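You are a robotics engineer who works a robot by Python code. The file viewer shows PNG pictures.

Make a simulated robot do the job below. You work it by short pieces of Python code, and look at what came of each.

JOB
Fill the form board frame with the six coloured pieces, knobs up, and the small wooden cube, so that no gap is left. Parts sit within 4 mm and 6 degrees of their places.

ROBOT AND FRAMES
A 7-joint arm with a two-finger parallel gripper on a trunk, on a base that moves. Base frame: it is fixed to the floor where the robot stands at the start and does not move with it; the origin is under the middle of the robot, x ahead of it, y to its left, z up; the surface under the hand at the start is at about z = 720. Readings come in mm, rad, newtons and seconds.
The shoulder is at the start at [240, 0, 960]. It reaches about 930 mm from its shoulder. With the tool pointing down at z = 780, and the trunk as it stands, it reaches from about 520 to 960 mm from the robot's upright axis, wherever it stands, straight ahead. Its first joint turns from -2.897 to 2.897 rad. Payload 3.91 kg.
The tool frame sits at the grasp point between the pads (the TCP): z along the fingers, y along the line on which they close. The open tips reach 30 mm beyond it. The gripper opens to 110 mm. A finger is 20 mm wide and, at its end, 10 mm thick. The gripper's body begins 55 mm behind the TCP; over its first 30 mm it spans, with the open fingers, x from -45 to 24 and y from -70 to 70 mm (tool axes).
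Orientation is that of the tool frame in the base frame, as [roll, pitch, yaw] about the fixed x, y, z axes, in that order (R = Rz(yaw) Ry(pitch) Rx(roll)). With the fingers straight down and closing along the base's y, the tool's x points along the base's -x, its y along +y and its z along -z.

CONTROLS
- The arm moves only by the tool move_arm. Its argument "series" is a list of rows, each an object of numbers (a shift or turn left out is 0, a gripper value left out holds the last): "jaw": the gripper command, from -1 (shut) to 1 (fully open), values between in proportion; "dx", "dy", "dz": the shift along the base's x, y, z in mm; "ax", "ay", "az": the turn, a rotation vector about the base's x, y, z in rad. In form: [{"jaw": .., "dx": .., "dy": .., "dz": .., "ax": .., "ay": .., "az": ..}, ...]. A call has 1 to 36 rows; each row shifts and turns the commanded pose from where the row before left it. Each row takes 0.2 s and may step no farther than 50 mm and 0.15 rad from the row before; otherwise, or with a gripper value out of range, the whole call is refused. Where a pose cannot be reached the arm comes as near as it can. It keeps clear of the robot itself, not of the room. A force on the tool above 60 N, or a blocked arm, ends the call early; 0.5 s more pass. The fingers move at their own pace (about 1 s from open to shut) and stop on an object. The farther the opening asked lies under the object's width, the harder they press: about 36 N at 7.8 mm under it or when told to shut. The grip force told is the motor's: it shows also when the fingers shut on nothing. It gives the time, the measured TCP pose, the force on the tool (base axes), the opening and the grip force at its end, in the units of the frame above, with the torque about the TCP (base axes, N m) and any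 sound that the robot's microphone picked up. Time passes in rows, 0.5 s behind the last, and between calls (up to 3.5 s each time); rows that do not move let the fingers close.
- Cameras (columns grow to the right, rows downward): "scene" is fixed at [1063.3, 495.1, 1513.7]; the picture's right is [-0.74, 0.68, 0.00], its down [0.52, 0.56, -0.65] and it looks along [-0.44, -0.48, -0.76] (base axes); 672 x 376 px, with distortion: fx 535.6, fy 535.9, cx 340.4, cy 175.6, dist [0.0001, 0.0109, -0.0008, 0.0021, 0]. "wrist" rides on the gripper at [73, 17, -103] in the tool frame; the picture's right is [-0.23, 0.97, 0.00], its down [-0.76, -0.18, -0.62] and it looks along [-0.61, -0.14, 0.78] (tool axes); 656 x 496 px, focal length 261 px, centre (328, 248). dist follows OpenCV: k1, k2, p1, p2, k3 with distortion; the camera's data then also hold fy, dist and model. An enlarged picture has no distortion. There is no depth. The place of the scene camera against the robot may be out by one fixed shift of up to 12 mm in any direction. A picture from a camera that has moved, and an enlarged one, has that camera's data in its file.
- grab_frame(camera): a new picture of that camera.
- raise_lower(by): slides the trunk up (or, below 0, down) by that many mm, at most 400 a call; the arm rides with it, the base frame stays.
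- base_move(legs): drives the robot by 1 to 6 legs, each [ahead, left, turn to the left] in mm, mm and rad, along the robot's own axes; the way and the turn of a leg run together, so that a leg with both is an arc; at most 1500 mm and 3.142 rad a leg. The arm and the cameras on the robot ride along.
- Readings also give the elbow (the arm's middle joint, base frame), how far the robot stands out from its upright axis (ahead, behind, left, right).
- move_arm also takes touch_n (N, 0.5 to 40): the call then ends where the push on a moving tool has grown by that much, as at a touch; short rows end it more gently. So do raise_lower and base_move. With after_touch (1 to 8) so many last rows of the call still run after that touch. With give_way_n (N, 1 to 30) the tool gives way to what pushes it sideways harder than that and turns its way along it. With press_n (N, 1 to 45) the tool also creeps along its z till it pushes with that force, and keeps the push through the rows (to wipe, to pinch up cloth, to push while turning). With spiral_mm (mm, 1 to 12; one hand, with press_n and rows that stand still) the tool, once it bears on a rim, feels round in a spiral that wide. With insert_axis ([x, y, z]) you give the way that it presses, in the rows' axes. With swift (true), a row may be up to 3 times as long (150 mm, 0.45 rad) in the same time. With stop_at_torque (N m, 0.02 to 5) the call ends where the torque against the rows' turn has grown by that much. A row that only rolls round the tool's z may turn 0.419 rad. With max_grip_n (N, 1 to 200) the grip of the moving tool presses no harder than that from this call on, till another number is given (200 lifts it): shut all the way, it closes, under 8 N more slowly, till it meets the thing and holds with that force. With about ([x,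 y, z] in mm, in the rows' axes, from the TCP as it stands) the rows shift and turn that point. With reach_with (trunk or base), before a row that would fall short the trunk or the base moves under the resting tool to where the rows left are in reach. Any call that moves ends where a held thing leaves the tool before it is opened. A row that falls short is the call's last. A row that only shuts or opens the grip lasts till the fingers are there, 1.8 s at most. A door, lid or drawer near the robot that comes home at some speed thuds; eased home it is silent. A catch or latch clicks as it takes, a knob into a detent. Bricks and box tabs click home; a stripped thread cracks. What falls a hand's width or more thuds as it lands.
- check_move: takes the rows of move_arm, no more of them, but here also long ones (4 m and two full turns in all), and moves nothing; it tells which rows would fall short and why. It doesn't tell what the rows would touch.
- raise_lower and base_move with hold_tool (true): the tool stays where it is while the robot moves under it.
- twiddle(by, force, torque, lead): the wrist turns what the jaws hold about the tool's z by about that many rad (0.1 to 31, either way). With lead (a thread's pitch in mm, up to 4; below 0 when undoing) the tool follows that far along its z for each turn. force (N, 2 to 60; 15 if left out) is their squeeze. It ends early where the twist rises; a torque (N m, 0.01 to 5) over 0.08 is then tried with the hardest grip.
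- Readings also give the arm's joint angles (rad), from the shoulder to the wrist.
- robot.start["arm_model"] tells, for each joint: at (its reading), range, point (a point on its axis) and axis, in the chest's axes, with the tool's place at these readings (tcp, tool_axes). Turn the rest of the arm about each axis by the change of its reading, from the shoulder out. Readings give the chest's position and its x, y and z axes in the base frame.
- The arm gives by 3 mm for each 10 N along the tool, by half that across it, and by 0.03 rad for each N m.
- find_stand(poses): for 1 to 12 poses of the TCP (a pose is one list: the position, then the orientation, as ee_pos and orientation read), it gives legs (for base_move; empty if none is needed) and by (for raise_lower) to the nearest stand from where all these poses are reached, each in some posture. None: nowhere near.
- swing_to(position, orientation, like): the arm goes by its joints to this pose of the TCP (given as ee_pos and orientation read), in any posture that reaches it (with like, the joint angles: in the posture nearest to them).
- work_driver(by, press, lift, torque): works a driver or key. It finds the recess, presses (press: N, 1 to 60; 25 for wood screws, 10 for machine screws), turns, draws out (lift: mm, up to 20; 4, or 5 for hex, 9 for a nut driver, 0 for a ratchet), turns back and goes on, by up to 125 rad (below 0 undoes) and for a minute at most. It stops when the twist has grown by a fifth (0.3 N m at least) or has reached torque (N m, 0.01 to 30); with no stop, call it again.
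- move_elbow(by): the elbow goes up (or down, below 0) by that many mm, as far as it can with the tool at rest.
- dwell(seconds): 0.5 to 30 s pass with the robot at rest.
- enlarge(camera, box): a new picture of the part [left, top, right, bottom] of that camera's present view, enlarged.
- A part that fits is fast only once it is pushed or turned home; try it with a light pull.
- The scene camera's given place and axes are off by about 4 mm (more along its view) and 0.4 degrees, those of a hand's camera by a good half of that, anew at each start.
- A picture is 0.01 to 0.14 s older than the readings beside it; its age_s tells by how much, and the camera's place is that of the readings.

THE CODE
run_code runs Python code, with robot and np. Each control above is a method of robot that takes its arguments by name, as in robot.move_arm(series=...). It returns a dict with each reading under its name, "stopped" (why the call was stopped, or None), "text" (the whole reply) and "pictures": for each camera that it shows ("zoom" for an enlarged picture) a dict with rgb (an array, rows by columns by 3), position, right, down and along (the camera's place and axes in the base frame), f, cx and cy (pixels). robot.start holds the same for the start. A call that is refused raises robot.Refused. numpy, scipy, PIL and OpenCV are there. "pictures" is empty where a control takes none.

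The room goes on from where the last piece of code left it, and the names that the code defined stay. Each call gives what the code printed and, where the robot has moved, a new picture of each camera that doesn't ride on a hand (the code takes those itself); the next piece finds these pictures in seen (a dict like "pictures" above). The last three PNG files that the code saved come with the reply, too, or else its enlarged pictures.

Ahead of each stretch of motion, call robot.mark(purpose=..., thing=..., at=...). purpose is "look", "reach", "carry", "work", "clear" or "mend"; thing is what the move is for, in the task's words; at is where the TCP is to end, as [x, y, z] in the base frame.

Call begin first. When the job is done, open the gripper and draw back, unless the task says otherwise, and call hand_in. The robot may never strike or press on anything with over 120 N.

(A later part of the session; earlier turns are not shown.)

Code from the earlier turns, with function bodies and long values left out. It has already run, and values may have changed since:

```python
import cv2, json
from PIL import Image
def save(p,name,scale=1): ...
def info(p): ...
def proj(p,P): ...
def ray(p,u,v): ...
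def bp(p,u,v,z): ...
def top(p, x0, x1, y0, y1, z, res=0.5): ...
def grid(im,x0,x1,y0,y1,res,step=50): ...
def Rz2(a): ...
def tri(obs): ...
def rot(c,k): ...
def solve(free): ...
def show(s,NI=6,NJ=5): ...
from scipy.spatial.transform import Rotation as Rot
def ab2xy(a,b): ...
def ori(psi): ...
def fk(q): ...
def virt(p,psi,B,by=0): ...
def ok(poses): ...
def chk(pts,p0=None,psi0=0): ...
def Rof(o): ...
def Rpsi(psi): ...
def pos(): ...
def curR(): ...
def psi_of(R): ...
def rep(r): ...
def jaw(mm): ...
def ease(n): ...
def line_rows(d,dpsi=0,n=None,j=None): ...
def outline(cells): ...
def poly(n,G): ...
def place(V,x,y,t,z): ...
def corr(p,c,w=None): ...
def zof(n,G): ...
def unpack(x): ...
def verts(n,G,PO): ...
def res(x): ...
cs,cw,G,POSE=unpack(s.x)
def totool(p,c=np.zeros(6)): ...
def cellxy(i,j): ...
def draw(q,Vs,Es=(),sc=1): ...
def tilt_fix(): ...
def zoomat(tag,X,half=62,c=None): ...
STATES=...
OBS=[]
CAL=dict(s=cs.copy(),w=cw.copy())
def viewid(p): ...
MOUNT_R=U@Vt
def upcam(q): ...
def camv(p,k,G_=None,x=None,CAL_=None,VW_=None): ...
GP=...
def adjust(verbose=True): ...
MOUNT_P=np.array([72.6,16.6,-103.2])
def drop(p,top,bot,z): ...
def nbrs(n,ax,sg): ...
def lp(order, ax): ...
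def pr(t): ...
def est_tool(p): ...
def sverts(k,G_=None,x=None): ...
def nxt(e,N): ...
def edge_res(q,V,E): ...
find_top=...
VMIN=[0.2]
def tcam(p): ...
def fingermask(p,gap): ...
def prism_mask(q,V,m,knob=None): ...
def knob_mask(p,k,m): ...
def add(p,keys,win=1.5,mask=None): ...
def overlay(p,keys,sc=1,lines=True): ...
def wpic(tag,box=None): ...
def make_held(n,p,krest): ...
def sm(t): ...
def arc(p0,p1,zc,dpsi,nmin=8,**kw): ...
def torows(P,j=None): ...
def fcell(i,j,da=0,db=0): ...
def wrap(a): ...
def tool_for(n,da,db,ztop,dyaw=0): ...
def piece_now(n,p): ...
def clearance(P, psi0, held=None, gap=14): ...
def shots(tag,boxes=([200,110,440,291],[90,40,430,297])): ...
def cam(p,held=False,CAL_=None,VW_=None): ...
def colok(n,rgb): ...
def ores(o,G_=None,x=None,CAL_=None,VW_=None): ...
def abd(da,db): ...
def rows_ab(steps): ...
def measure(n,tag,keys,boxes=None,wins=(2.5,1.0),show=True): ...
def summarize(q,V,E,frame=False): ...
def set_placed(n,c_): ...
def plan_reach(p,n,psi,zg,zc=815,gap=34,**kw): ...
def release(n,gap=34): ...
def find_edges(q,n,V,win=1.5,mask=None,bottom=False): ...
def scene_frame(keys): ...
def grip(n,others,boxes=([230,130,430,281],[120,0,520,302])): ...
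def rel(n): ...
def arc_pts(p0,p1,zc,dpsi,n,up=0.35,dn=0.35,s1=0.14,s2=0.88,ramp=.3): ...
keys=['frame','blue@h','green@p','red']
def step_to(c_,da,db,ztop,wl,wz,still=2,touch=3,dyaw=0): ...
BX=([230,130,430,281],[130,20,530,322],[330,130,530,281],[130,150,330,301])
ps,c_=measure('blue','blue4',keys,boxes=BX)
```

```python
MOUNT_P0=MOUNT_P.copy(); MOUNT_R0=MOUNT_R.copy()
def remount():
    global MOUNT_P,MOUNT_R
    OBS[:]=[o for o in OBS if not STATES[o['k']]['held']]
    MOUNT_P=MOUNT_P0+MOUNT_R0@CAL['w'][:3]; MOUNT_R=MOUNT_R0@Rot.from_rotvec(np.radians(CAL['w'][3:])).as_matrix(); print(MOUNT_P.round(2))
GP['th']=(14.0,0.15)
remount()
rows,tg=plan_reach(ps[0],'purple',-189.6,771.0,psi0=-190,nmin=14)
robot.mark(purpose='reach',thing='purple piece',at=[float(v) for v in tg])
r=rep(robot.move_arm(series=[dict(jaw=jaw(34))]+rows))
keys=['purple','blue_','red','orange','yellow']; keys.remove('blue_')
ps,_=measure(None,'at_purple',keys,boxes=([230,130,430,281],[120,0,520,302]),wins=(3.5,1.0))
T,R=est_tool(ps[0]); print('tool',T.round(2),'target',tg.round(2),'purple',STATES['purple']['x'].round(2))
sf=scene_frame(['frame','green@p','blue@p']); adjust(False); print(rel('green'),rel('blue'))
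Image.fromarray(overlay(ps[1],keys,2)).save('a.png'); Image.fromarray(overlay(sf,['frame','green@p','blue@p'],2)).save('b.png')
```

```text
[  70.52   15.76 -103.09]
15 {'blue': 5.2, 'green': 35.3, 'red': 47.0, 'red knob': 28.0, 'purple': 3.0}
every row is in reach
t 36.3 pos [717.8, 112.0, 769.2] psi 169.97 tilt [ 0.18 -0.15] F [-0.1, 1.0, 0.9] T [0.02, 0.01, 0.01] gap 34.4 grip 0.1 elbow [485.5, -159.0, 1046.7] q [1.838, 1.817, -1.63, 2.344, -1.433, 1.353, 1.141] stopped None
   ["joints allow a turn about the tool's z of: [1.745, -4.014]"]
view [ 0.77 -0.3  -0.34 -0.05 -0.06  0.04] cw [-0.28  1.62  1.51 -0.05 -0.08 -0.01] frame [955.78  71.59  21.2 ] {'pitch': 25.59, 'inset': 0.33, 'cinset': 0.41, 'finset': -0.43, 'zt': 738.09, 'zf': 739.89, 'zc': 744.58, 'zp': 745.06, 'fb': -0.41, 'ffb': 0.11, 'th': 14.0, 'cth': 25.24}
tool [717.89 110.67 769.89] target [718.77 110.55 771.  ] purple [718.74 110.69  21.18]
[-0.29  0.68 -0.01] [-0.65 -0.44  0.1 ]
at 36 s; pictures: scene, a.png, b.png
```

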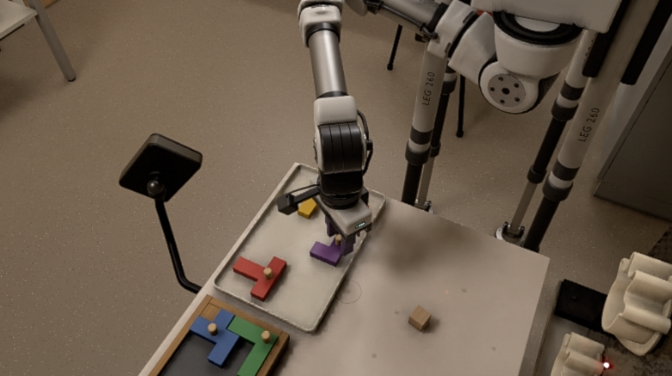

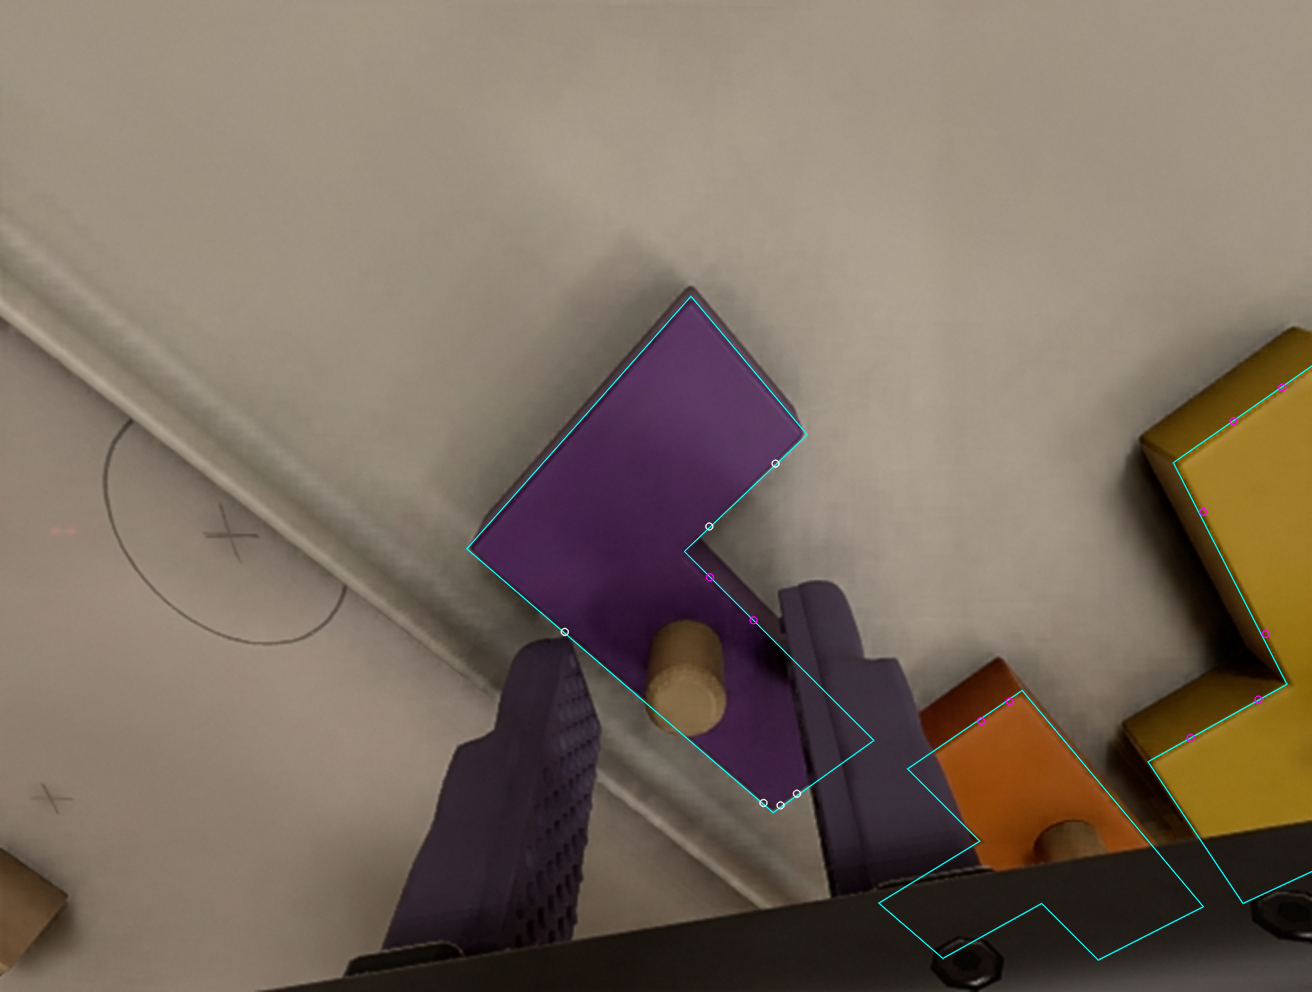

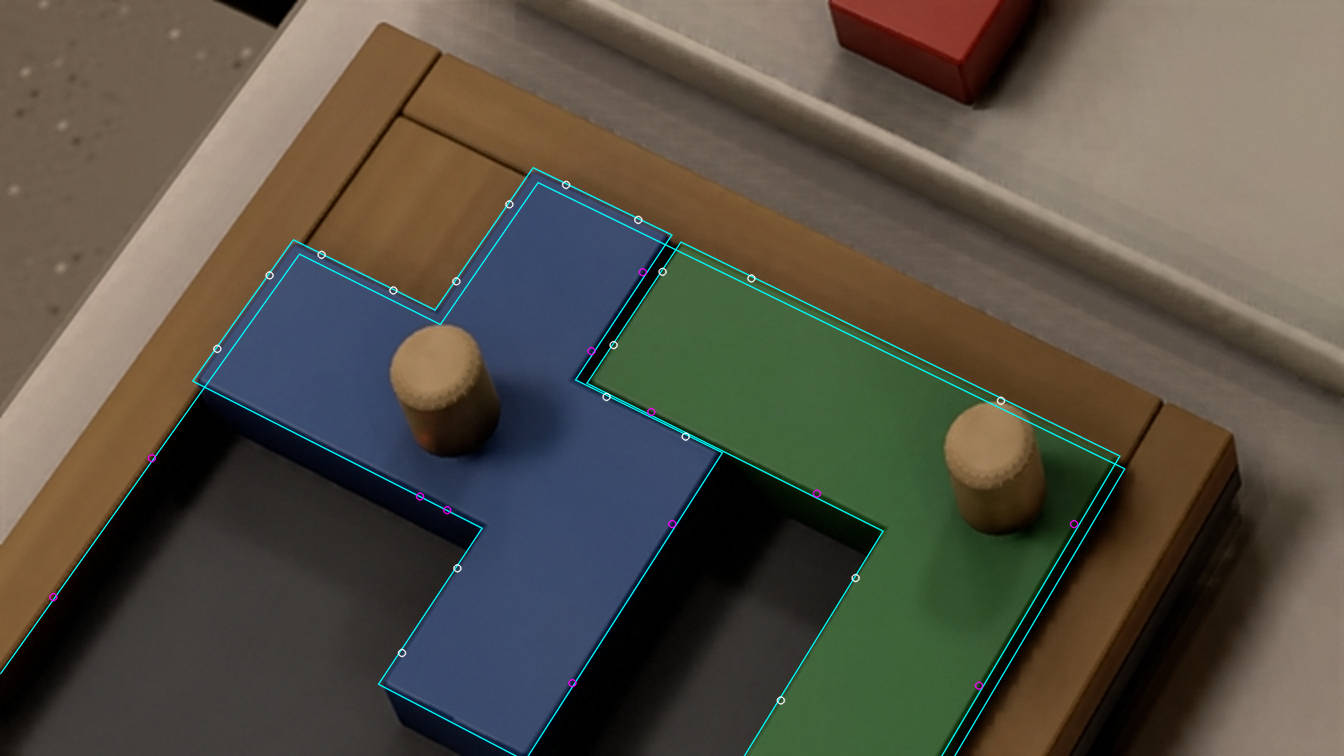

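```python
def find_edges(q,n,V,win=1.5,mask=None,bottom=False):
    N=len(V)//2; VMIN[0]=0.12; E=find_top(q,n,V[:N],win=win,mask=mask,step=1.5,margin=1.3)
    if n=='cube': E=E[E[:,4]<0]
    if (bottom or q.get('tag','').startswith('grip_'+n)) and n!='frame':
        VMIN[0]=0.06; B=find_top(q,n,V[N:],win=win,mask=mask,step=1.5); B=B[B[:,4]>(0.05 if q.get('tag','').startswith('grip') else 0.15)]; B[:,0]+=N; B[:,4]*=-1
        tp=proj(q,V[:N]).astype(np.float32); B=B[[cv2.pointPolygonTest(tp,(float(u),float(v)),True)<-2 for u,v in B[:,1:3]]] if len(B) else B
        E=np.r_[E,B]
    return E
ps=grip('purple',['orange','yellow'],boxes=([225,80,425,231],[120,0,520,302],[260,170,400,276]))
T,R=est_tool(ps[0]); psi0=psi_of(R)
tg,psi=tool_for('purple',3,-1.0,G['zp']+4+G['th']); dpsi=wrap(psi-psi0); dpsi=dpsi+360 if dpsi<0 else dpsi; print(tg,psi,dpsi)
P=arc(T,tg,822,dpsi,up=.2,dn=.2,s1=.09,s2=.93,ramp=.16); print(len(P),clearance(P,psi0,'purple')); rows=torows(P); print(robot.check_move(series=rows)['text'])
```

```text
t 37.2 pos [717.7, 111.9, 769.5] psi 169.97 tilt [ 0.18 -0.15] F [-0.8, -1.0, 0.3] T [-0.01, 0.01, 0.01] gap 11.3 grip 36.1 elbow [485.5, -159.0, 1046.7] q [1.84, 1.817, -1.63, 2.344, -1.433, 1.354, 1.14] stopped None
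   ['mean force: [0.01, -0.12, -0.39]', "joints allow a turn about the tool's z of: [1.745, -4.014]"]
view [ 0.38 -0.37 -0.39 -0.04 -0.05  0.02] cw [-0.23  1.49  1.44 -0.06 -0.09  0.02] frame [955.68  71.54  21.16] {'pitch': 25.6, 'inset': 0.33, 'cinset': 0.41, 'finset': -0.4, 'zt': 738.1, 'zf': 739.86, 'zc': 744.61, 'zp': 745.12, 'fb': -0.4, 'ffb': 0.16, 'th': 13.97, 'cth': 25.22}
[718.62 110.78  21.15] [718.59 110.82  20.86] [0.32 0.28 0.2 ]
held [  -0.93   -0.46 -149.02  -31.94    0.15   -0.18] tool [717.48 110.46 770.04] 169.88
[1031.44417681   99.71648157  795.02902464] 350.18527905191456 180.3014496923862
32 {'red': 38.0, 'red knob': 19.0, 'green': 31.0, 'blue': 4.0, 'green knob': 12.0, 'blue knob': 8.7}
every row is in reach
at 37 s; pictures: scene, a.png
```

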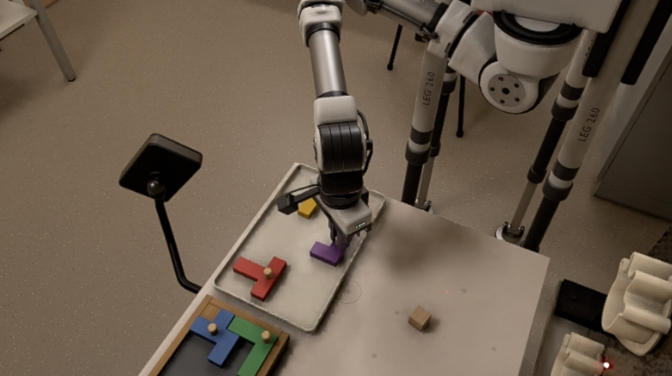

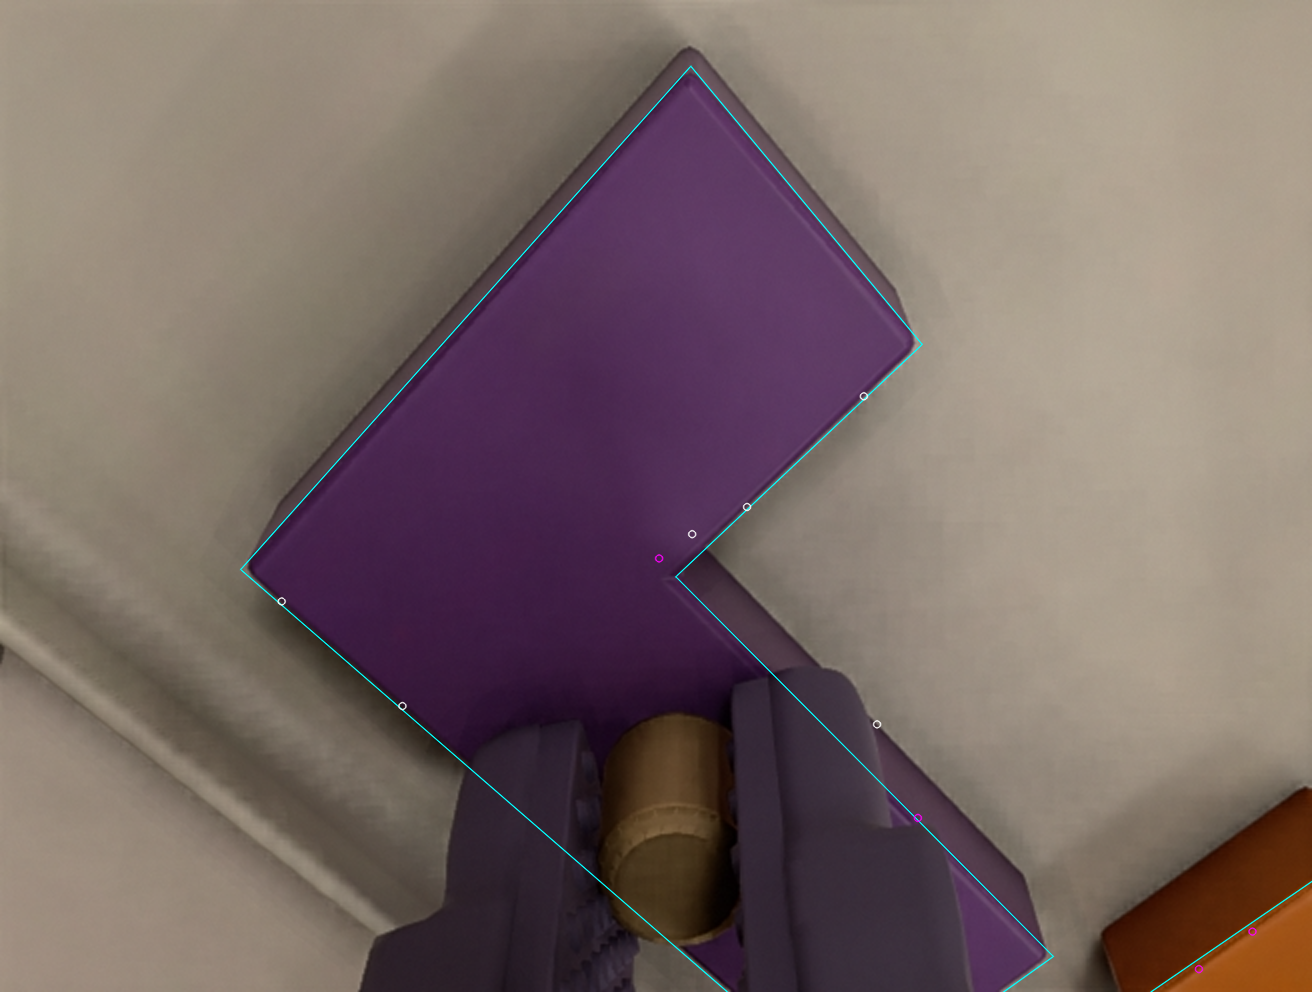

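```python
P=arc(T,tg,825,dpsi,up=.2,dn=.19,s1=.09,s2=.92,ramp=.16); print(len(P),clearance(P,psi0,'purple')); rows=torows(P)
robot.mark(purpose='carry',thing='purple piece',at=[float(tg[0]),float(tg[1]),777.])
r=rep(robot.move_arm(series=rows+[dict()]*3))
keys=['frame','purple@h','green@p','blue@p']
BX=([225,80,425,231],[120,0,520,302],[260,170,400,276],[330,50,560,224],[120,110,330,269])
ps,c_=measure('purple','hov_purple',keys,boxes=BX,wins=(4,2,1.0))
print(rel('green'),rel('blue')); Image.fromarray(overlay(ps[1],keys,2)).save('b.png')
```

```text
32 {'red': 41.0, 'red knob': 22.0, 'green': 34.0, 'blue': 4.0, 'green knob': 15.0, 'blue knob': 13.4}
t 44.1 pos [1032.0, 100.2, 796.6] psi -9.83 tilt [-0.15  0.32] F [0.1, -0.4, -0.4] T [0.02, 0.02, -0.04] gap 11.3 grip 36.2 elbow [687.6, -8.2, 985.5] q [1.119, 1.641, -1.567, 1.045, -1.515, 1.613, -2.56] stopped None
   ['mean force: [0.61, -0.15, -0.68]', "joints allow a turn about the tool's z of: [5.585, -0.349]"]
{'da': 2.61, 'db': -0.03, 'ztop': 764.12, 'dyaw': -0.23, 'tilt': [-0.06, -0.0], 'T': [1031.01, 100.54, 796.06], 'X': [1029.9, 100.13, 764.12]} held [  -0.94   -0.47 -149.3   -31.95    0.16   -0.17]
view [-0.95  0.14  0.2  -0.03  0.03  0.07] cw [-0.27  1.31  1.31 -0.09 -0.09  0.01] frame [955.77  71.45  21.17] {'pitch': 25.62, 'inset': 0.35, 'cinset': 0.41, 'finset': -0.39, 'zt': 738.0, 'zf': 739.84, 'zc': 744.47, 'zp': 745.15, 'fb': -0.38, 'ffb': 0.12, 'th': 13.98, 'cth': 25.24}
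[-0.15  0.69 -0.09] [-0.57 -0.37  0.06]
at 44 s; pictures: scene, a.png, b.png
```

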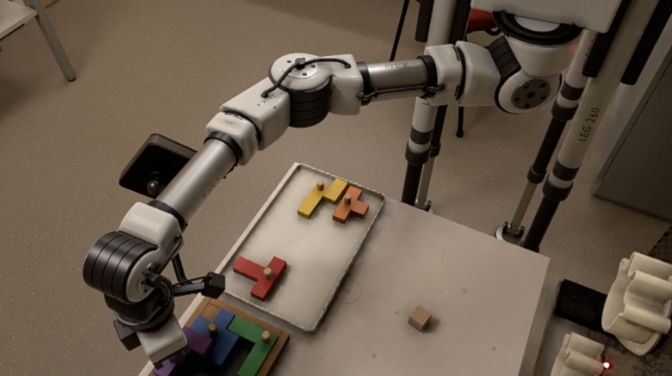

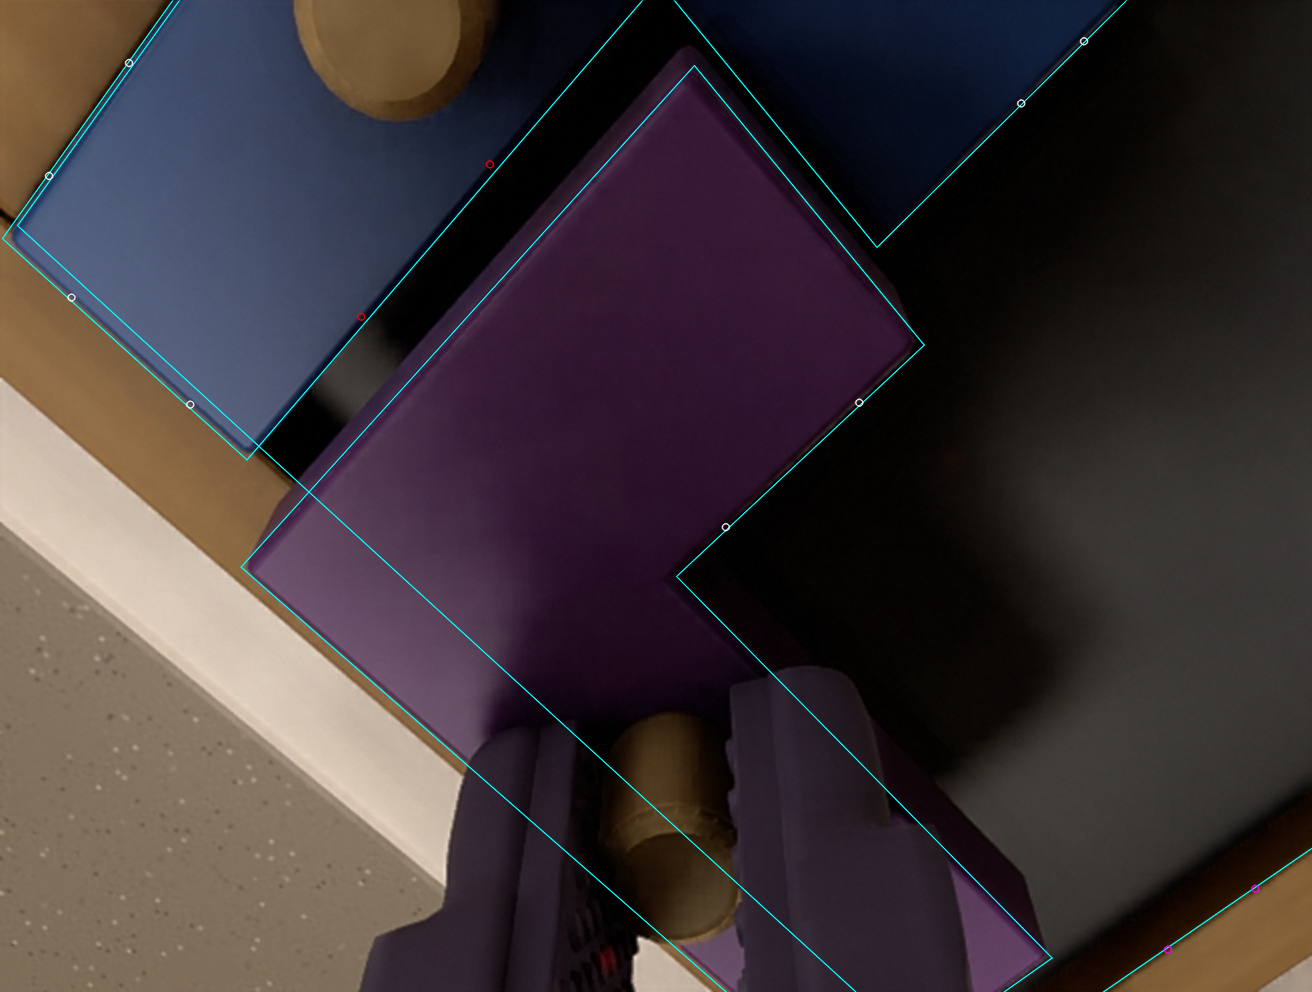

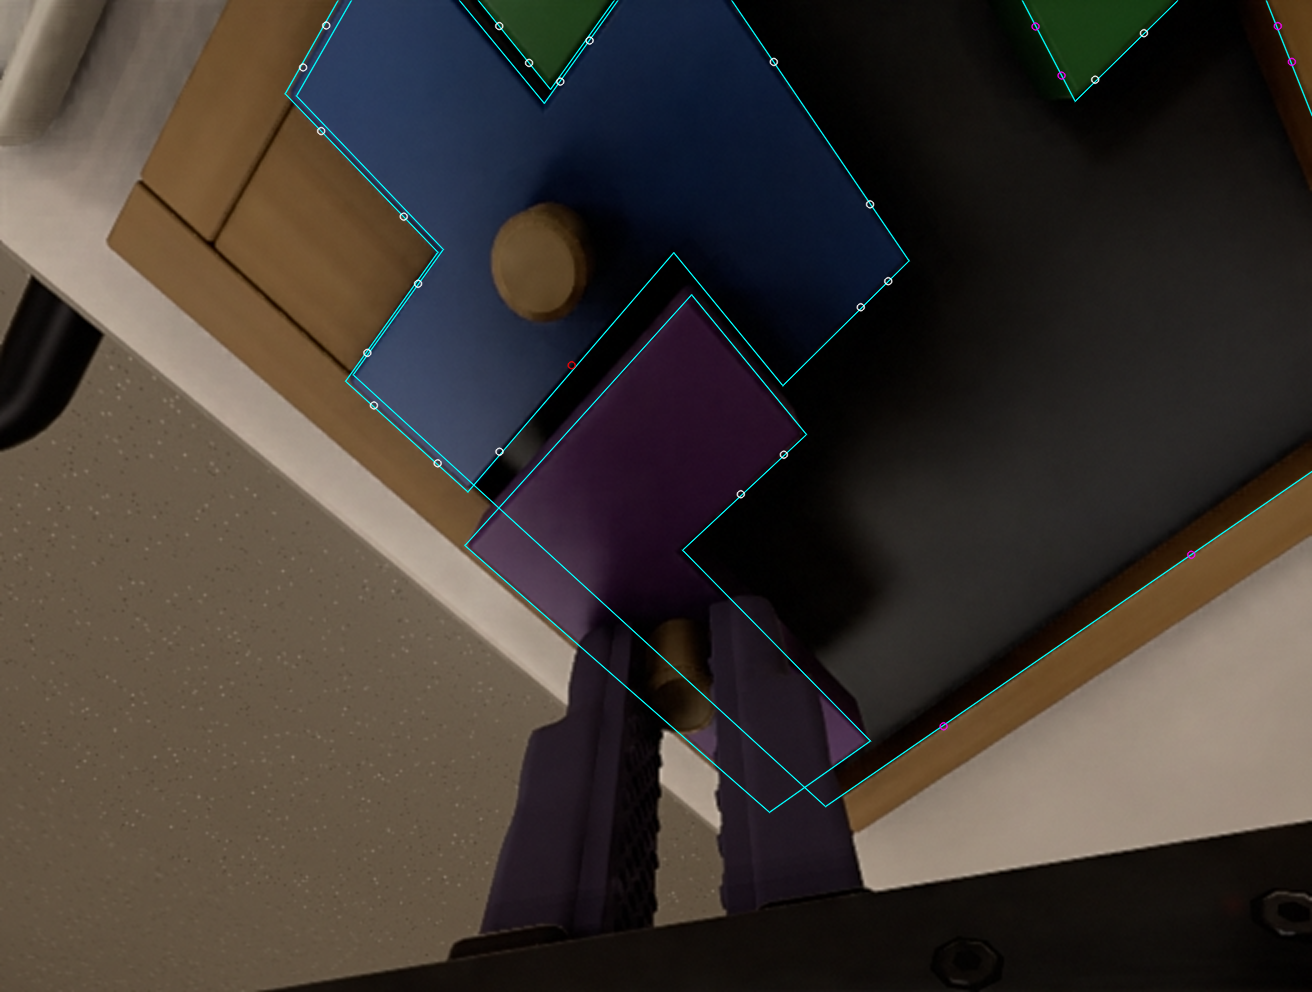

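```python
r=step_to(c_,2.6,-0.9,G['zf']+1.5+G['th'],[.6,.4,0,0,0,0],[.05,.15,.25,.25,.2,.1],dyaw=-0.05)
ps,c_=measure('purple','purple2',keys,boxes=BX); print(rel('green'),rel('blue'))
```

```text
step [-0.01 -0.87 -8.81  0.18]
t 45.9 pos [1030.7, 100.4, 788.1] psi -9.32 tilt [-0.24  0.16] F [0.7, -0.3, -0.8] T [-0.02, 0.01, -0.01] gap 11.3 grip 36.3 elbow [688.8, -12.5, 981.0] q [1.122, 1.63, -1.574, 1.049, -1.52, 1.602, -2.569] stopped None
   ['mean force: [-0.06, 0.17, 0.01]', "joints allow a turn about the tool's z of: [5.585, -0.349]"]
{'da': 2.35, 'db': -0.52, 'ztop': 755.94, 'dyaw': 0.23, 'tilt': [-0.06, 0.01], 'T': [1031.0, 99.95, 787.89], 'X': [1029.89, 99.53, 755.94]} held [  -0.94   -0.47 -149.32  -31.95    0.16   -0.17]
view [-0.57  0.1   0.64 -0.03 -0.02  0.04] cw [-0.25  1.21  1.24 -0.11 -0.1   0.01] frame [955.8   71.4   21.17] {'pitch': 25.63, 'inset': 0.37, 'cinset': 0.42, 'finset': -0.4, 'zt': 737.95, 'zf': 739.83, 'zc': 744.38, 'zp': 745.17, 'fb': -0.34, 'ffb': 0.06, 'th': 13.99, 'cth': 25.26}
[-0.08  0.69 -0.13] [-0.51 -0.31  0.03]
at 46 s; pictures: scene, a.png
```

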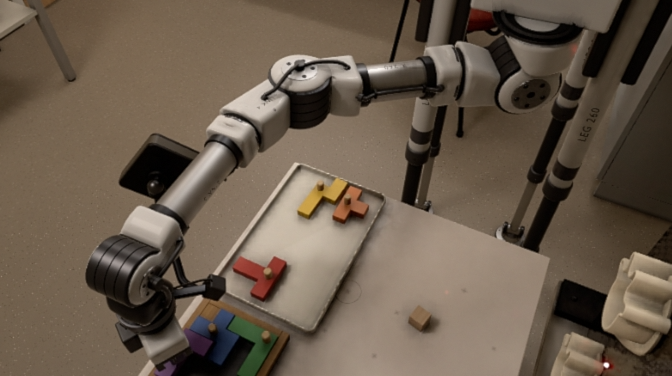

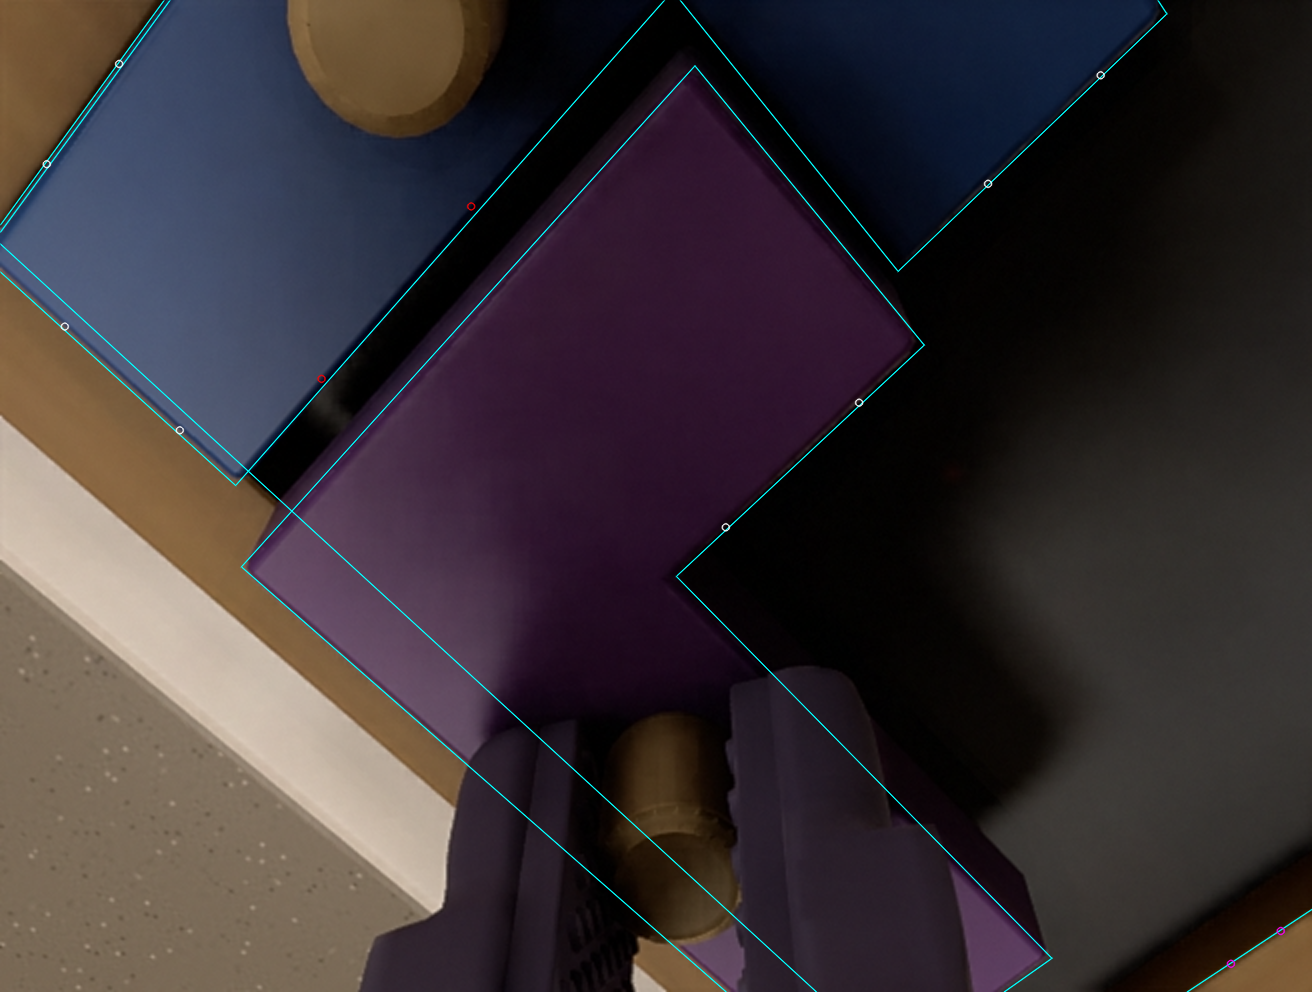

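```python
A=-1.1-c_['da']; Zd=G['zp']+0.7-c_['ztop']
steps=[(0,0.5,0.08*Zd),(0,0,.2*Zd),(0,0,.25*Zd),(0,0,.25*Zd),(.2*A,0,.17*Zd),(.35*A,-0.2,.05*Zd),(.3*A,-0.2,0),(.15*A,-0.1,0)]
r=rep(robot.move_arm(series=rows_ab(steps)+[dict()]*2,touch_n=4))
ps,c_=measure('purple','purple3',keys,boxes=BX); print(rel('green'),rel('blue'))
```

```text
t 48.1 pos [1028.0, 100.5, 775.8] psi -9.32 tilt [-0.13  0.14] F [0.0, 0.9, 1.1] T [0.04, 0.06, -0.02] gap 11.3 grip 36.2 elbow [686.0, -15.4, 976.3] q [1.134, 1.616, -1.581, 1.07, -1.527, 1.587, -2.559] stopped None
   ['mean force: [-0.14, 1.08, 0.24]', "joints allow a turn about the tool's z of: [5.585, -0.349]"]
{'da': -1.0, 'db': -0.39, 'ztop': 745.26, 'dyaw': 0.0, 'tilt': [-0.05, -0.09], 'T': [1027.73, 98.87, 777.2], 'X': [1026.65, 98.45, 745.26]} held [  -0.96   -0.48 -149.34  -31.95    0.16   -0.17]
view [ 0.41 -0.02  0.43 -0.06 -0.07  0.01] cw [-0.23  1.26  1.27 -0.11 -0.1   0.01] frame [955.75  71.42  21.17] {'pitch': 25.63, 'inset': 0.35, 'cinset': 0.41, 'finset': -0.39, 'zt': 737.94, 'zf': 739.82, 'zc': 744.38, 'zp': 745.17, 'fb': -0.36, 'ffb': 0.08, 'th': 13.98, 'cth': 25.24}
[-0.04  0.7  -0.16] [-0.5  -0.31  0.05]
at 48 s; pictures: scene, a.png
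```

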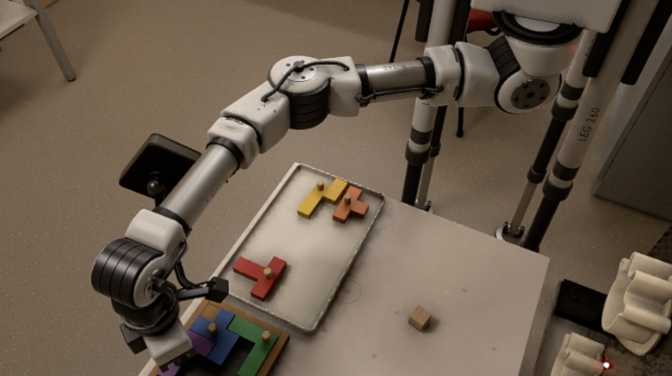

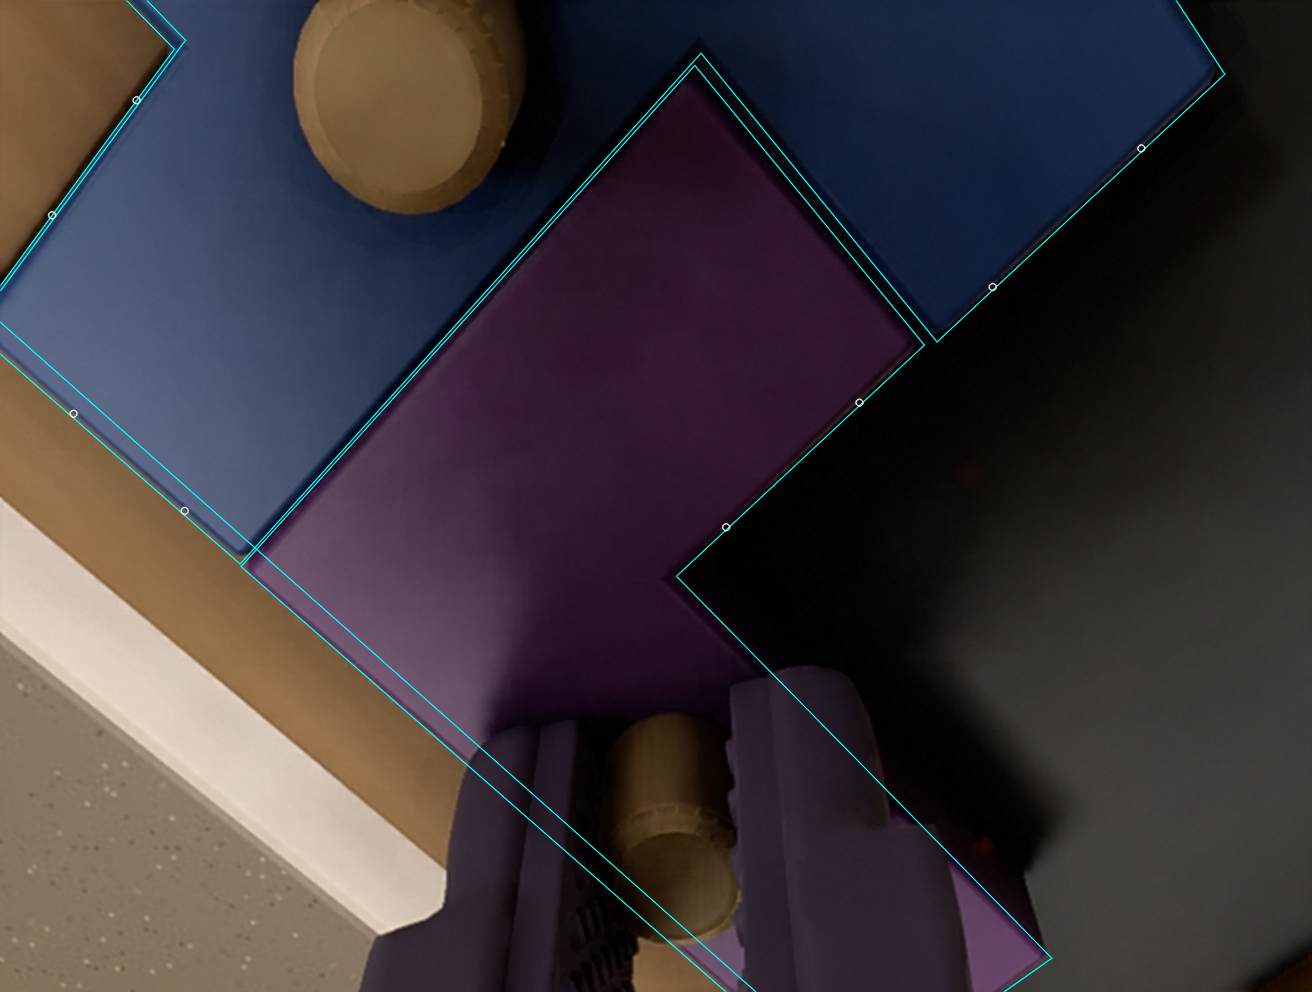

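```python
set_placed('purple',c_)
rows,tg=plan_reach(ps[0],'red',-9.3,771.3,nmin=12,zc=812)
```

```text
13 {'purple': 2.0, 'blue': 34.4, 'blue knob': 17.8, 'green': 36.8, 'red': 3.4}
every row is in reach
at 48 s; pictures: scene
```

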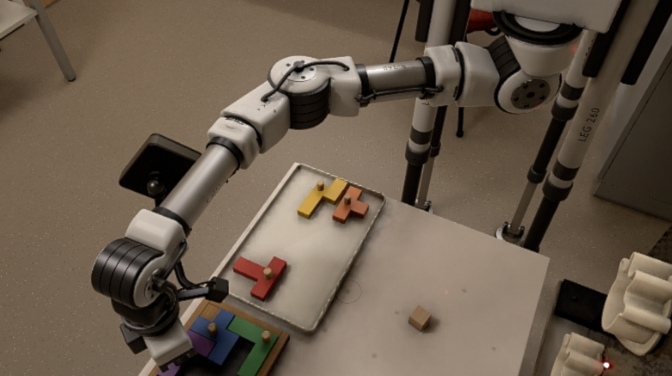

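```python
robot.mark(purpose='reach',thing='red piece',at=[float(v) for v in tg])
r=rep(robot.move_arm(series=[dict(jaw=jaw(34))]+rows))
keys=['red']
ps,_=measure(None,'at_red',keys,boxes=([210,120,450,301],),wins=(3.5,1.0))
T,R=est_tool(ps[0]); print('tool',T.round(2),'target',tg.round(2),'red',STATES['red']['x'].round(2))
sf=scene_frame(['frame','green@p','blue@p','purple@p']); adjust(False); print(rel('green'),rel('blue'),rel('purple'))
Image.fromarray(overlay(sf,['frame','green@p','blue@p','purple@p'],2)).save('b.png')
```

```text
t 51.5 pos [850.0, 79.7, 771.1] psi -9.43 tilt [-0.24  0.16] F [-0.1, 0.3, -0.5] T [-0.05, 0.01, -0.01] gap 34.4 grip 0.0 elbow [558.3, -137.0, 975.5] q [1.623, 1.606, -1.559, 1.883, -1.534, 1.578, -2.234] stopped None
   ["joints allow a turn about the tool's z of: [5.236, -0.698]"]
view [-0.08 -0.43 -0.65 -0.03  0.05  0.  ] cw [-0.24  1.26  1.31 -0.11 -0.11  0.01] frame [955.75  71.44  21.17] {'pitch': 25.62, 'inset': 0.35, 'cinset': 0.41, 'finset': -0.39, 'zt': 737.99, 'zf': 739.86, 'zc': 744.42, 'zp': 745.2, 'fb': -0.35, 'ffb': 0.07, 'th': 13.98, 'cth': 25.23}
tool [847.94  80.23 770.82] target [848.38  80.22 771.3 ] red [848.4   80.25  21.13]
[-0.04  0.69 -0.13] [-0.51 -0.33  0.06] [-0.93 -0.52  0.16]
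at 52 s; pictures: scene, a.png, b.png
```

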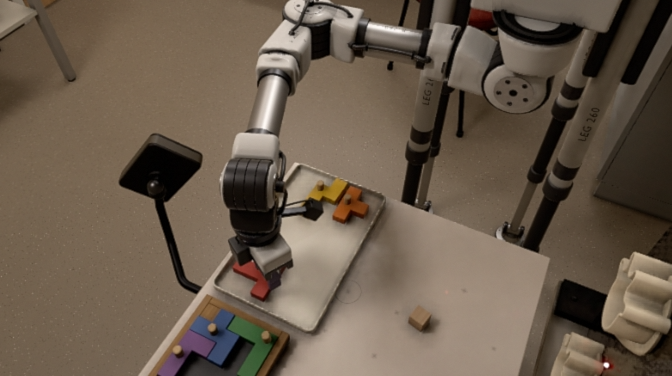

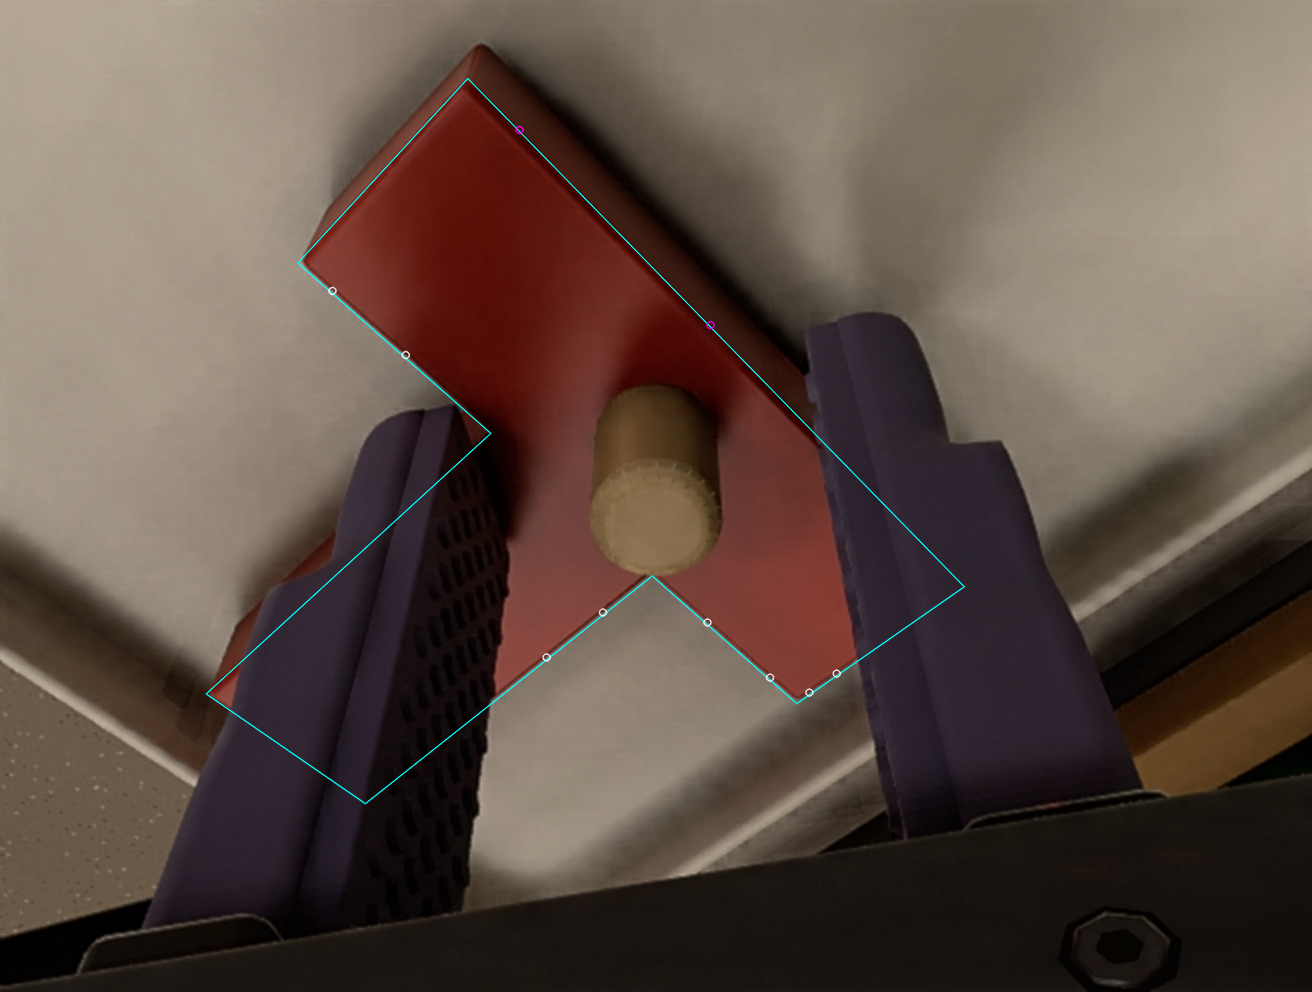

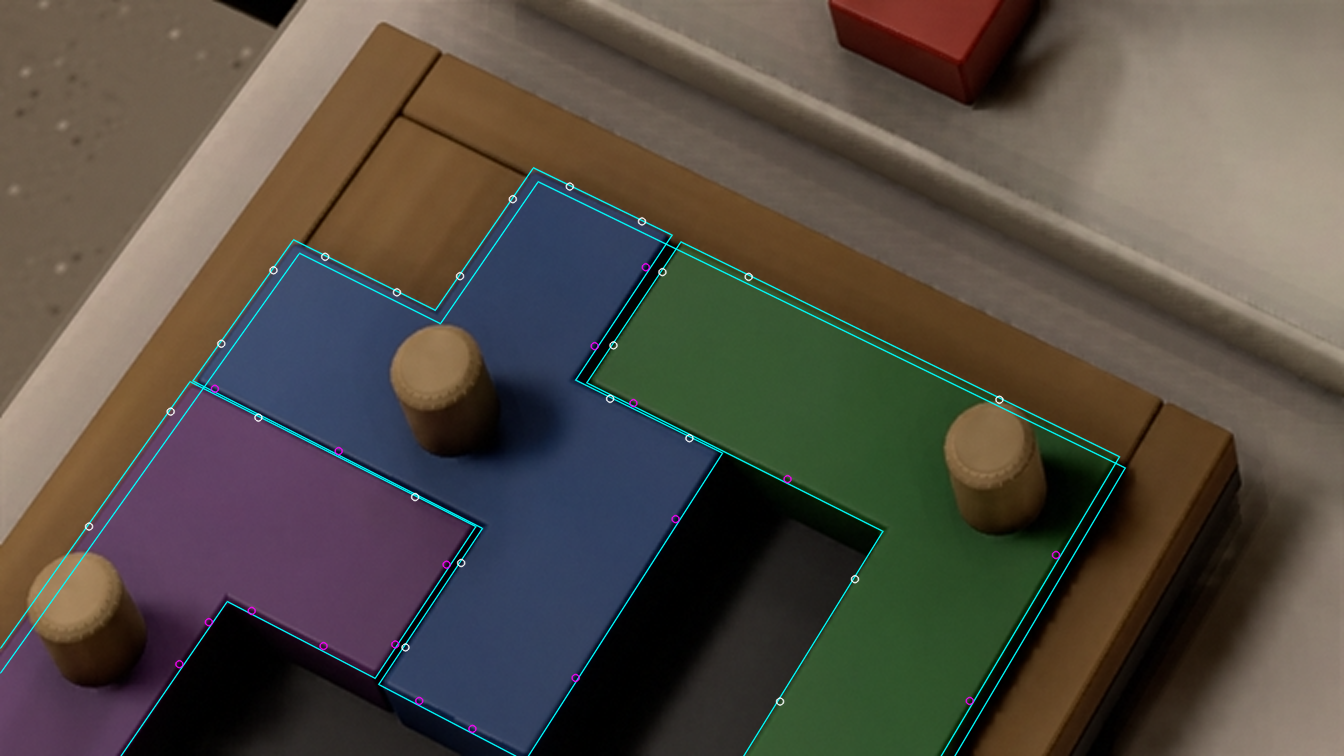

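```python
ps=grip('red',[],boxes=([210,120,450,301],[240,115,380,221],[270,190,400,288]))
T,R=est_tool(ps[0]); psi0=psi_of(R)
tg,psi=tool_for('red',0.0,2.5,G['zp']+3.5+G['th']); dpsi=wrap(psi-psi0); print(tg,psi,dpsi)
P=arc(T,tg,824,dpsi,up=.27,dn=.26,s1=.13,s2=.9,ramp=.22); print(len(P),clearance(P,psi0,'red')); rows=torows(P); print(robot.check_move(series=rows)['text'])
```

```text
t 52.5 pos [850.0, 79.7, 771.1] psi -9.43 tilt [-0.13  0.14] F [0.0, -0.6, 0.3] T [-0.03, -0.03, 0.0] gap 11.4 grip 35.8 elbow [558.3, -137.0, 975.5] q [1.623, 1.604, -1.557, 1.885, -1.534, 1.576, -2.234] stopped None
   ['mean force: [-0.11, -0.13, 0.03]', "joints allow a turn about the tool's z of: [5.236, -0.698]"]
view [-0.35 -0.35 -0.62 -0.06 -0.02  0.02] cw [-0.28  1.25  1.29 -0.11 -0.1   0.  ] frame [955.75  71.45  21.17] {'pitch': 25.61, 'inset': 0.34, 'cinset': 0.4, 'finset': -0.39, 'zt': 737.98, 'zf': 739.88, 'zc': 744.44, 'zp': 745.19, 'fb': -0.38, 'ffb': 0.09, 'th': 14.22, 'cth': 25.2}
[848.4   80.25  21.13] [849.6   79.41  19.9 ] [0.2  0.18 0.13]
held [  1.98  -0.47  29.27 -32.98   0.22  -0.12] tool [847.81  80.31 770.96] -9.37
[1065.77538791  145.81851888  795.88866839] 261.8979531606771 -88.73085720659611
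19 {'blue': 3.5, 'green': 31.6, 'blue knob': 12.3, 'purple': 3.5, 'purple knob': 12.6}
every row is in reach
at 53 s; pictures: scene, a.png
```

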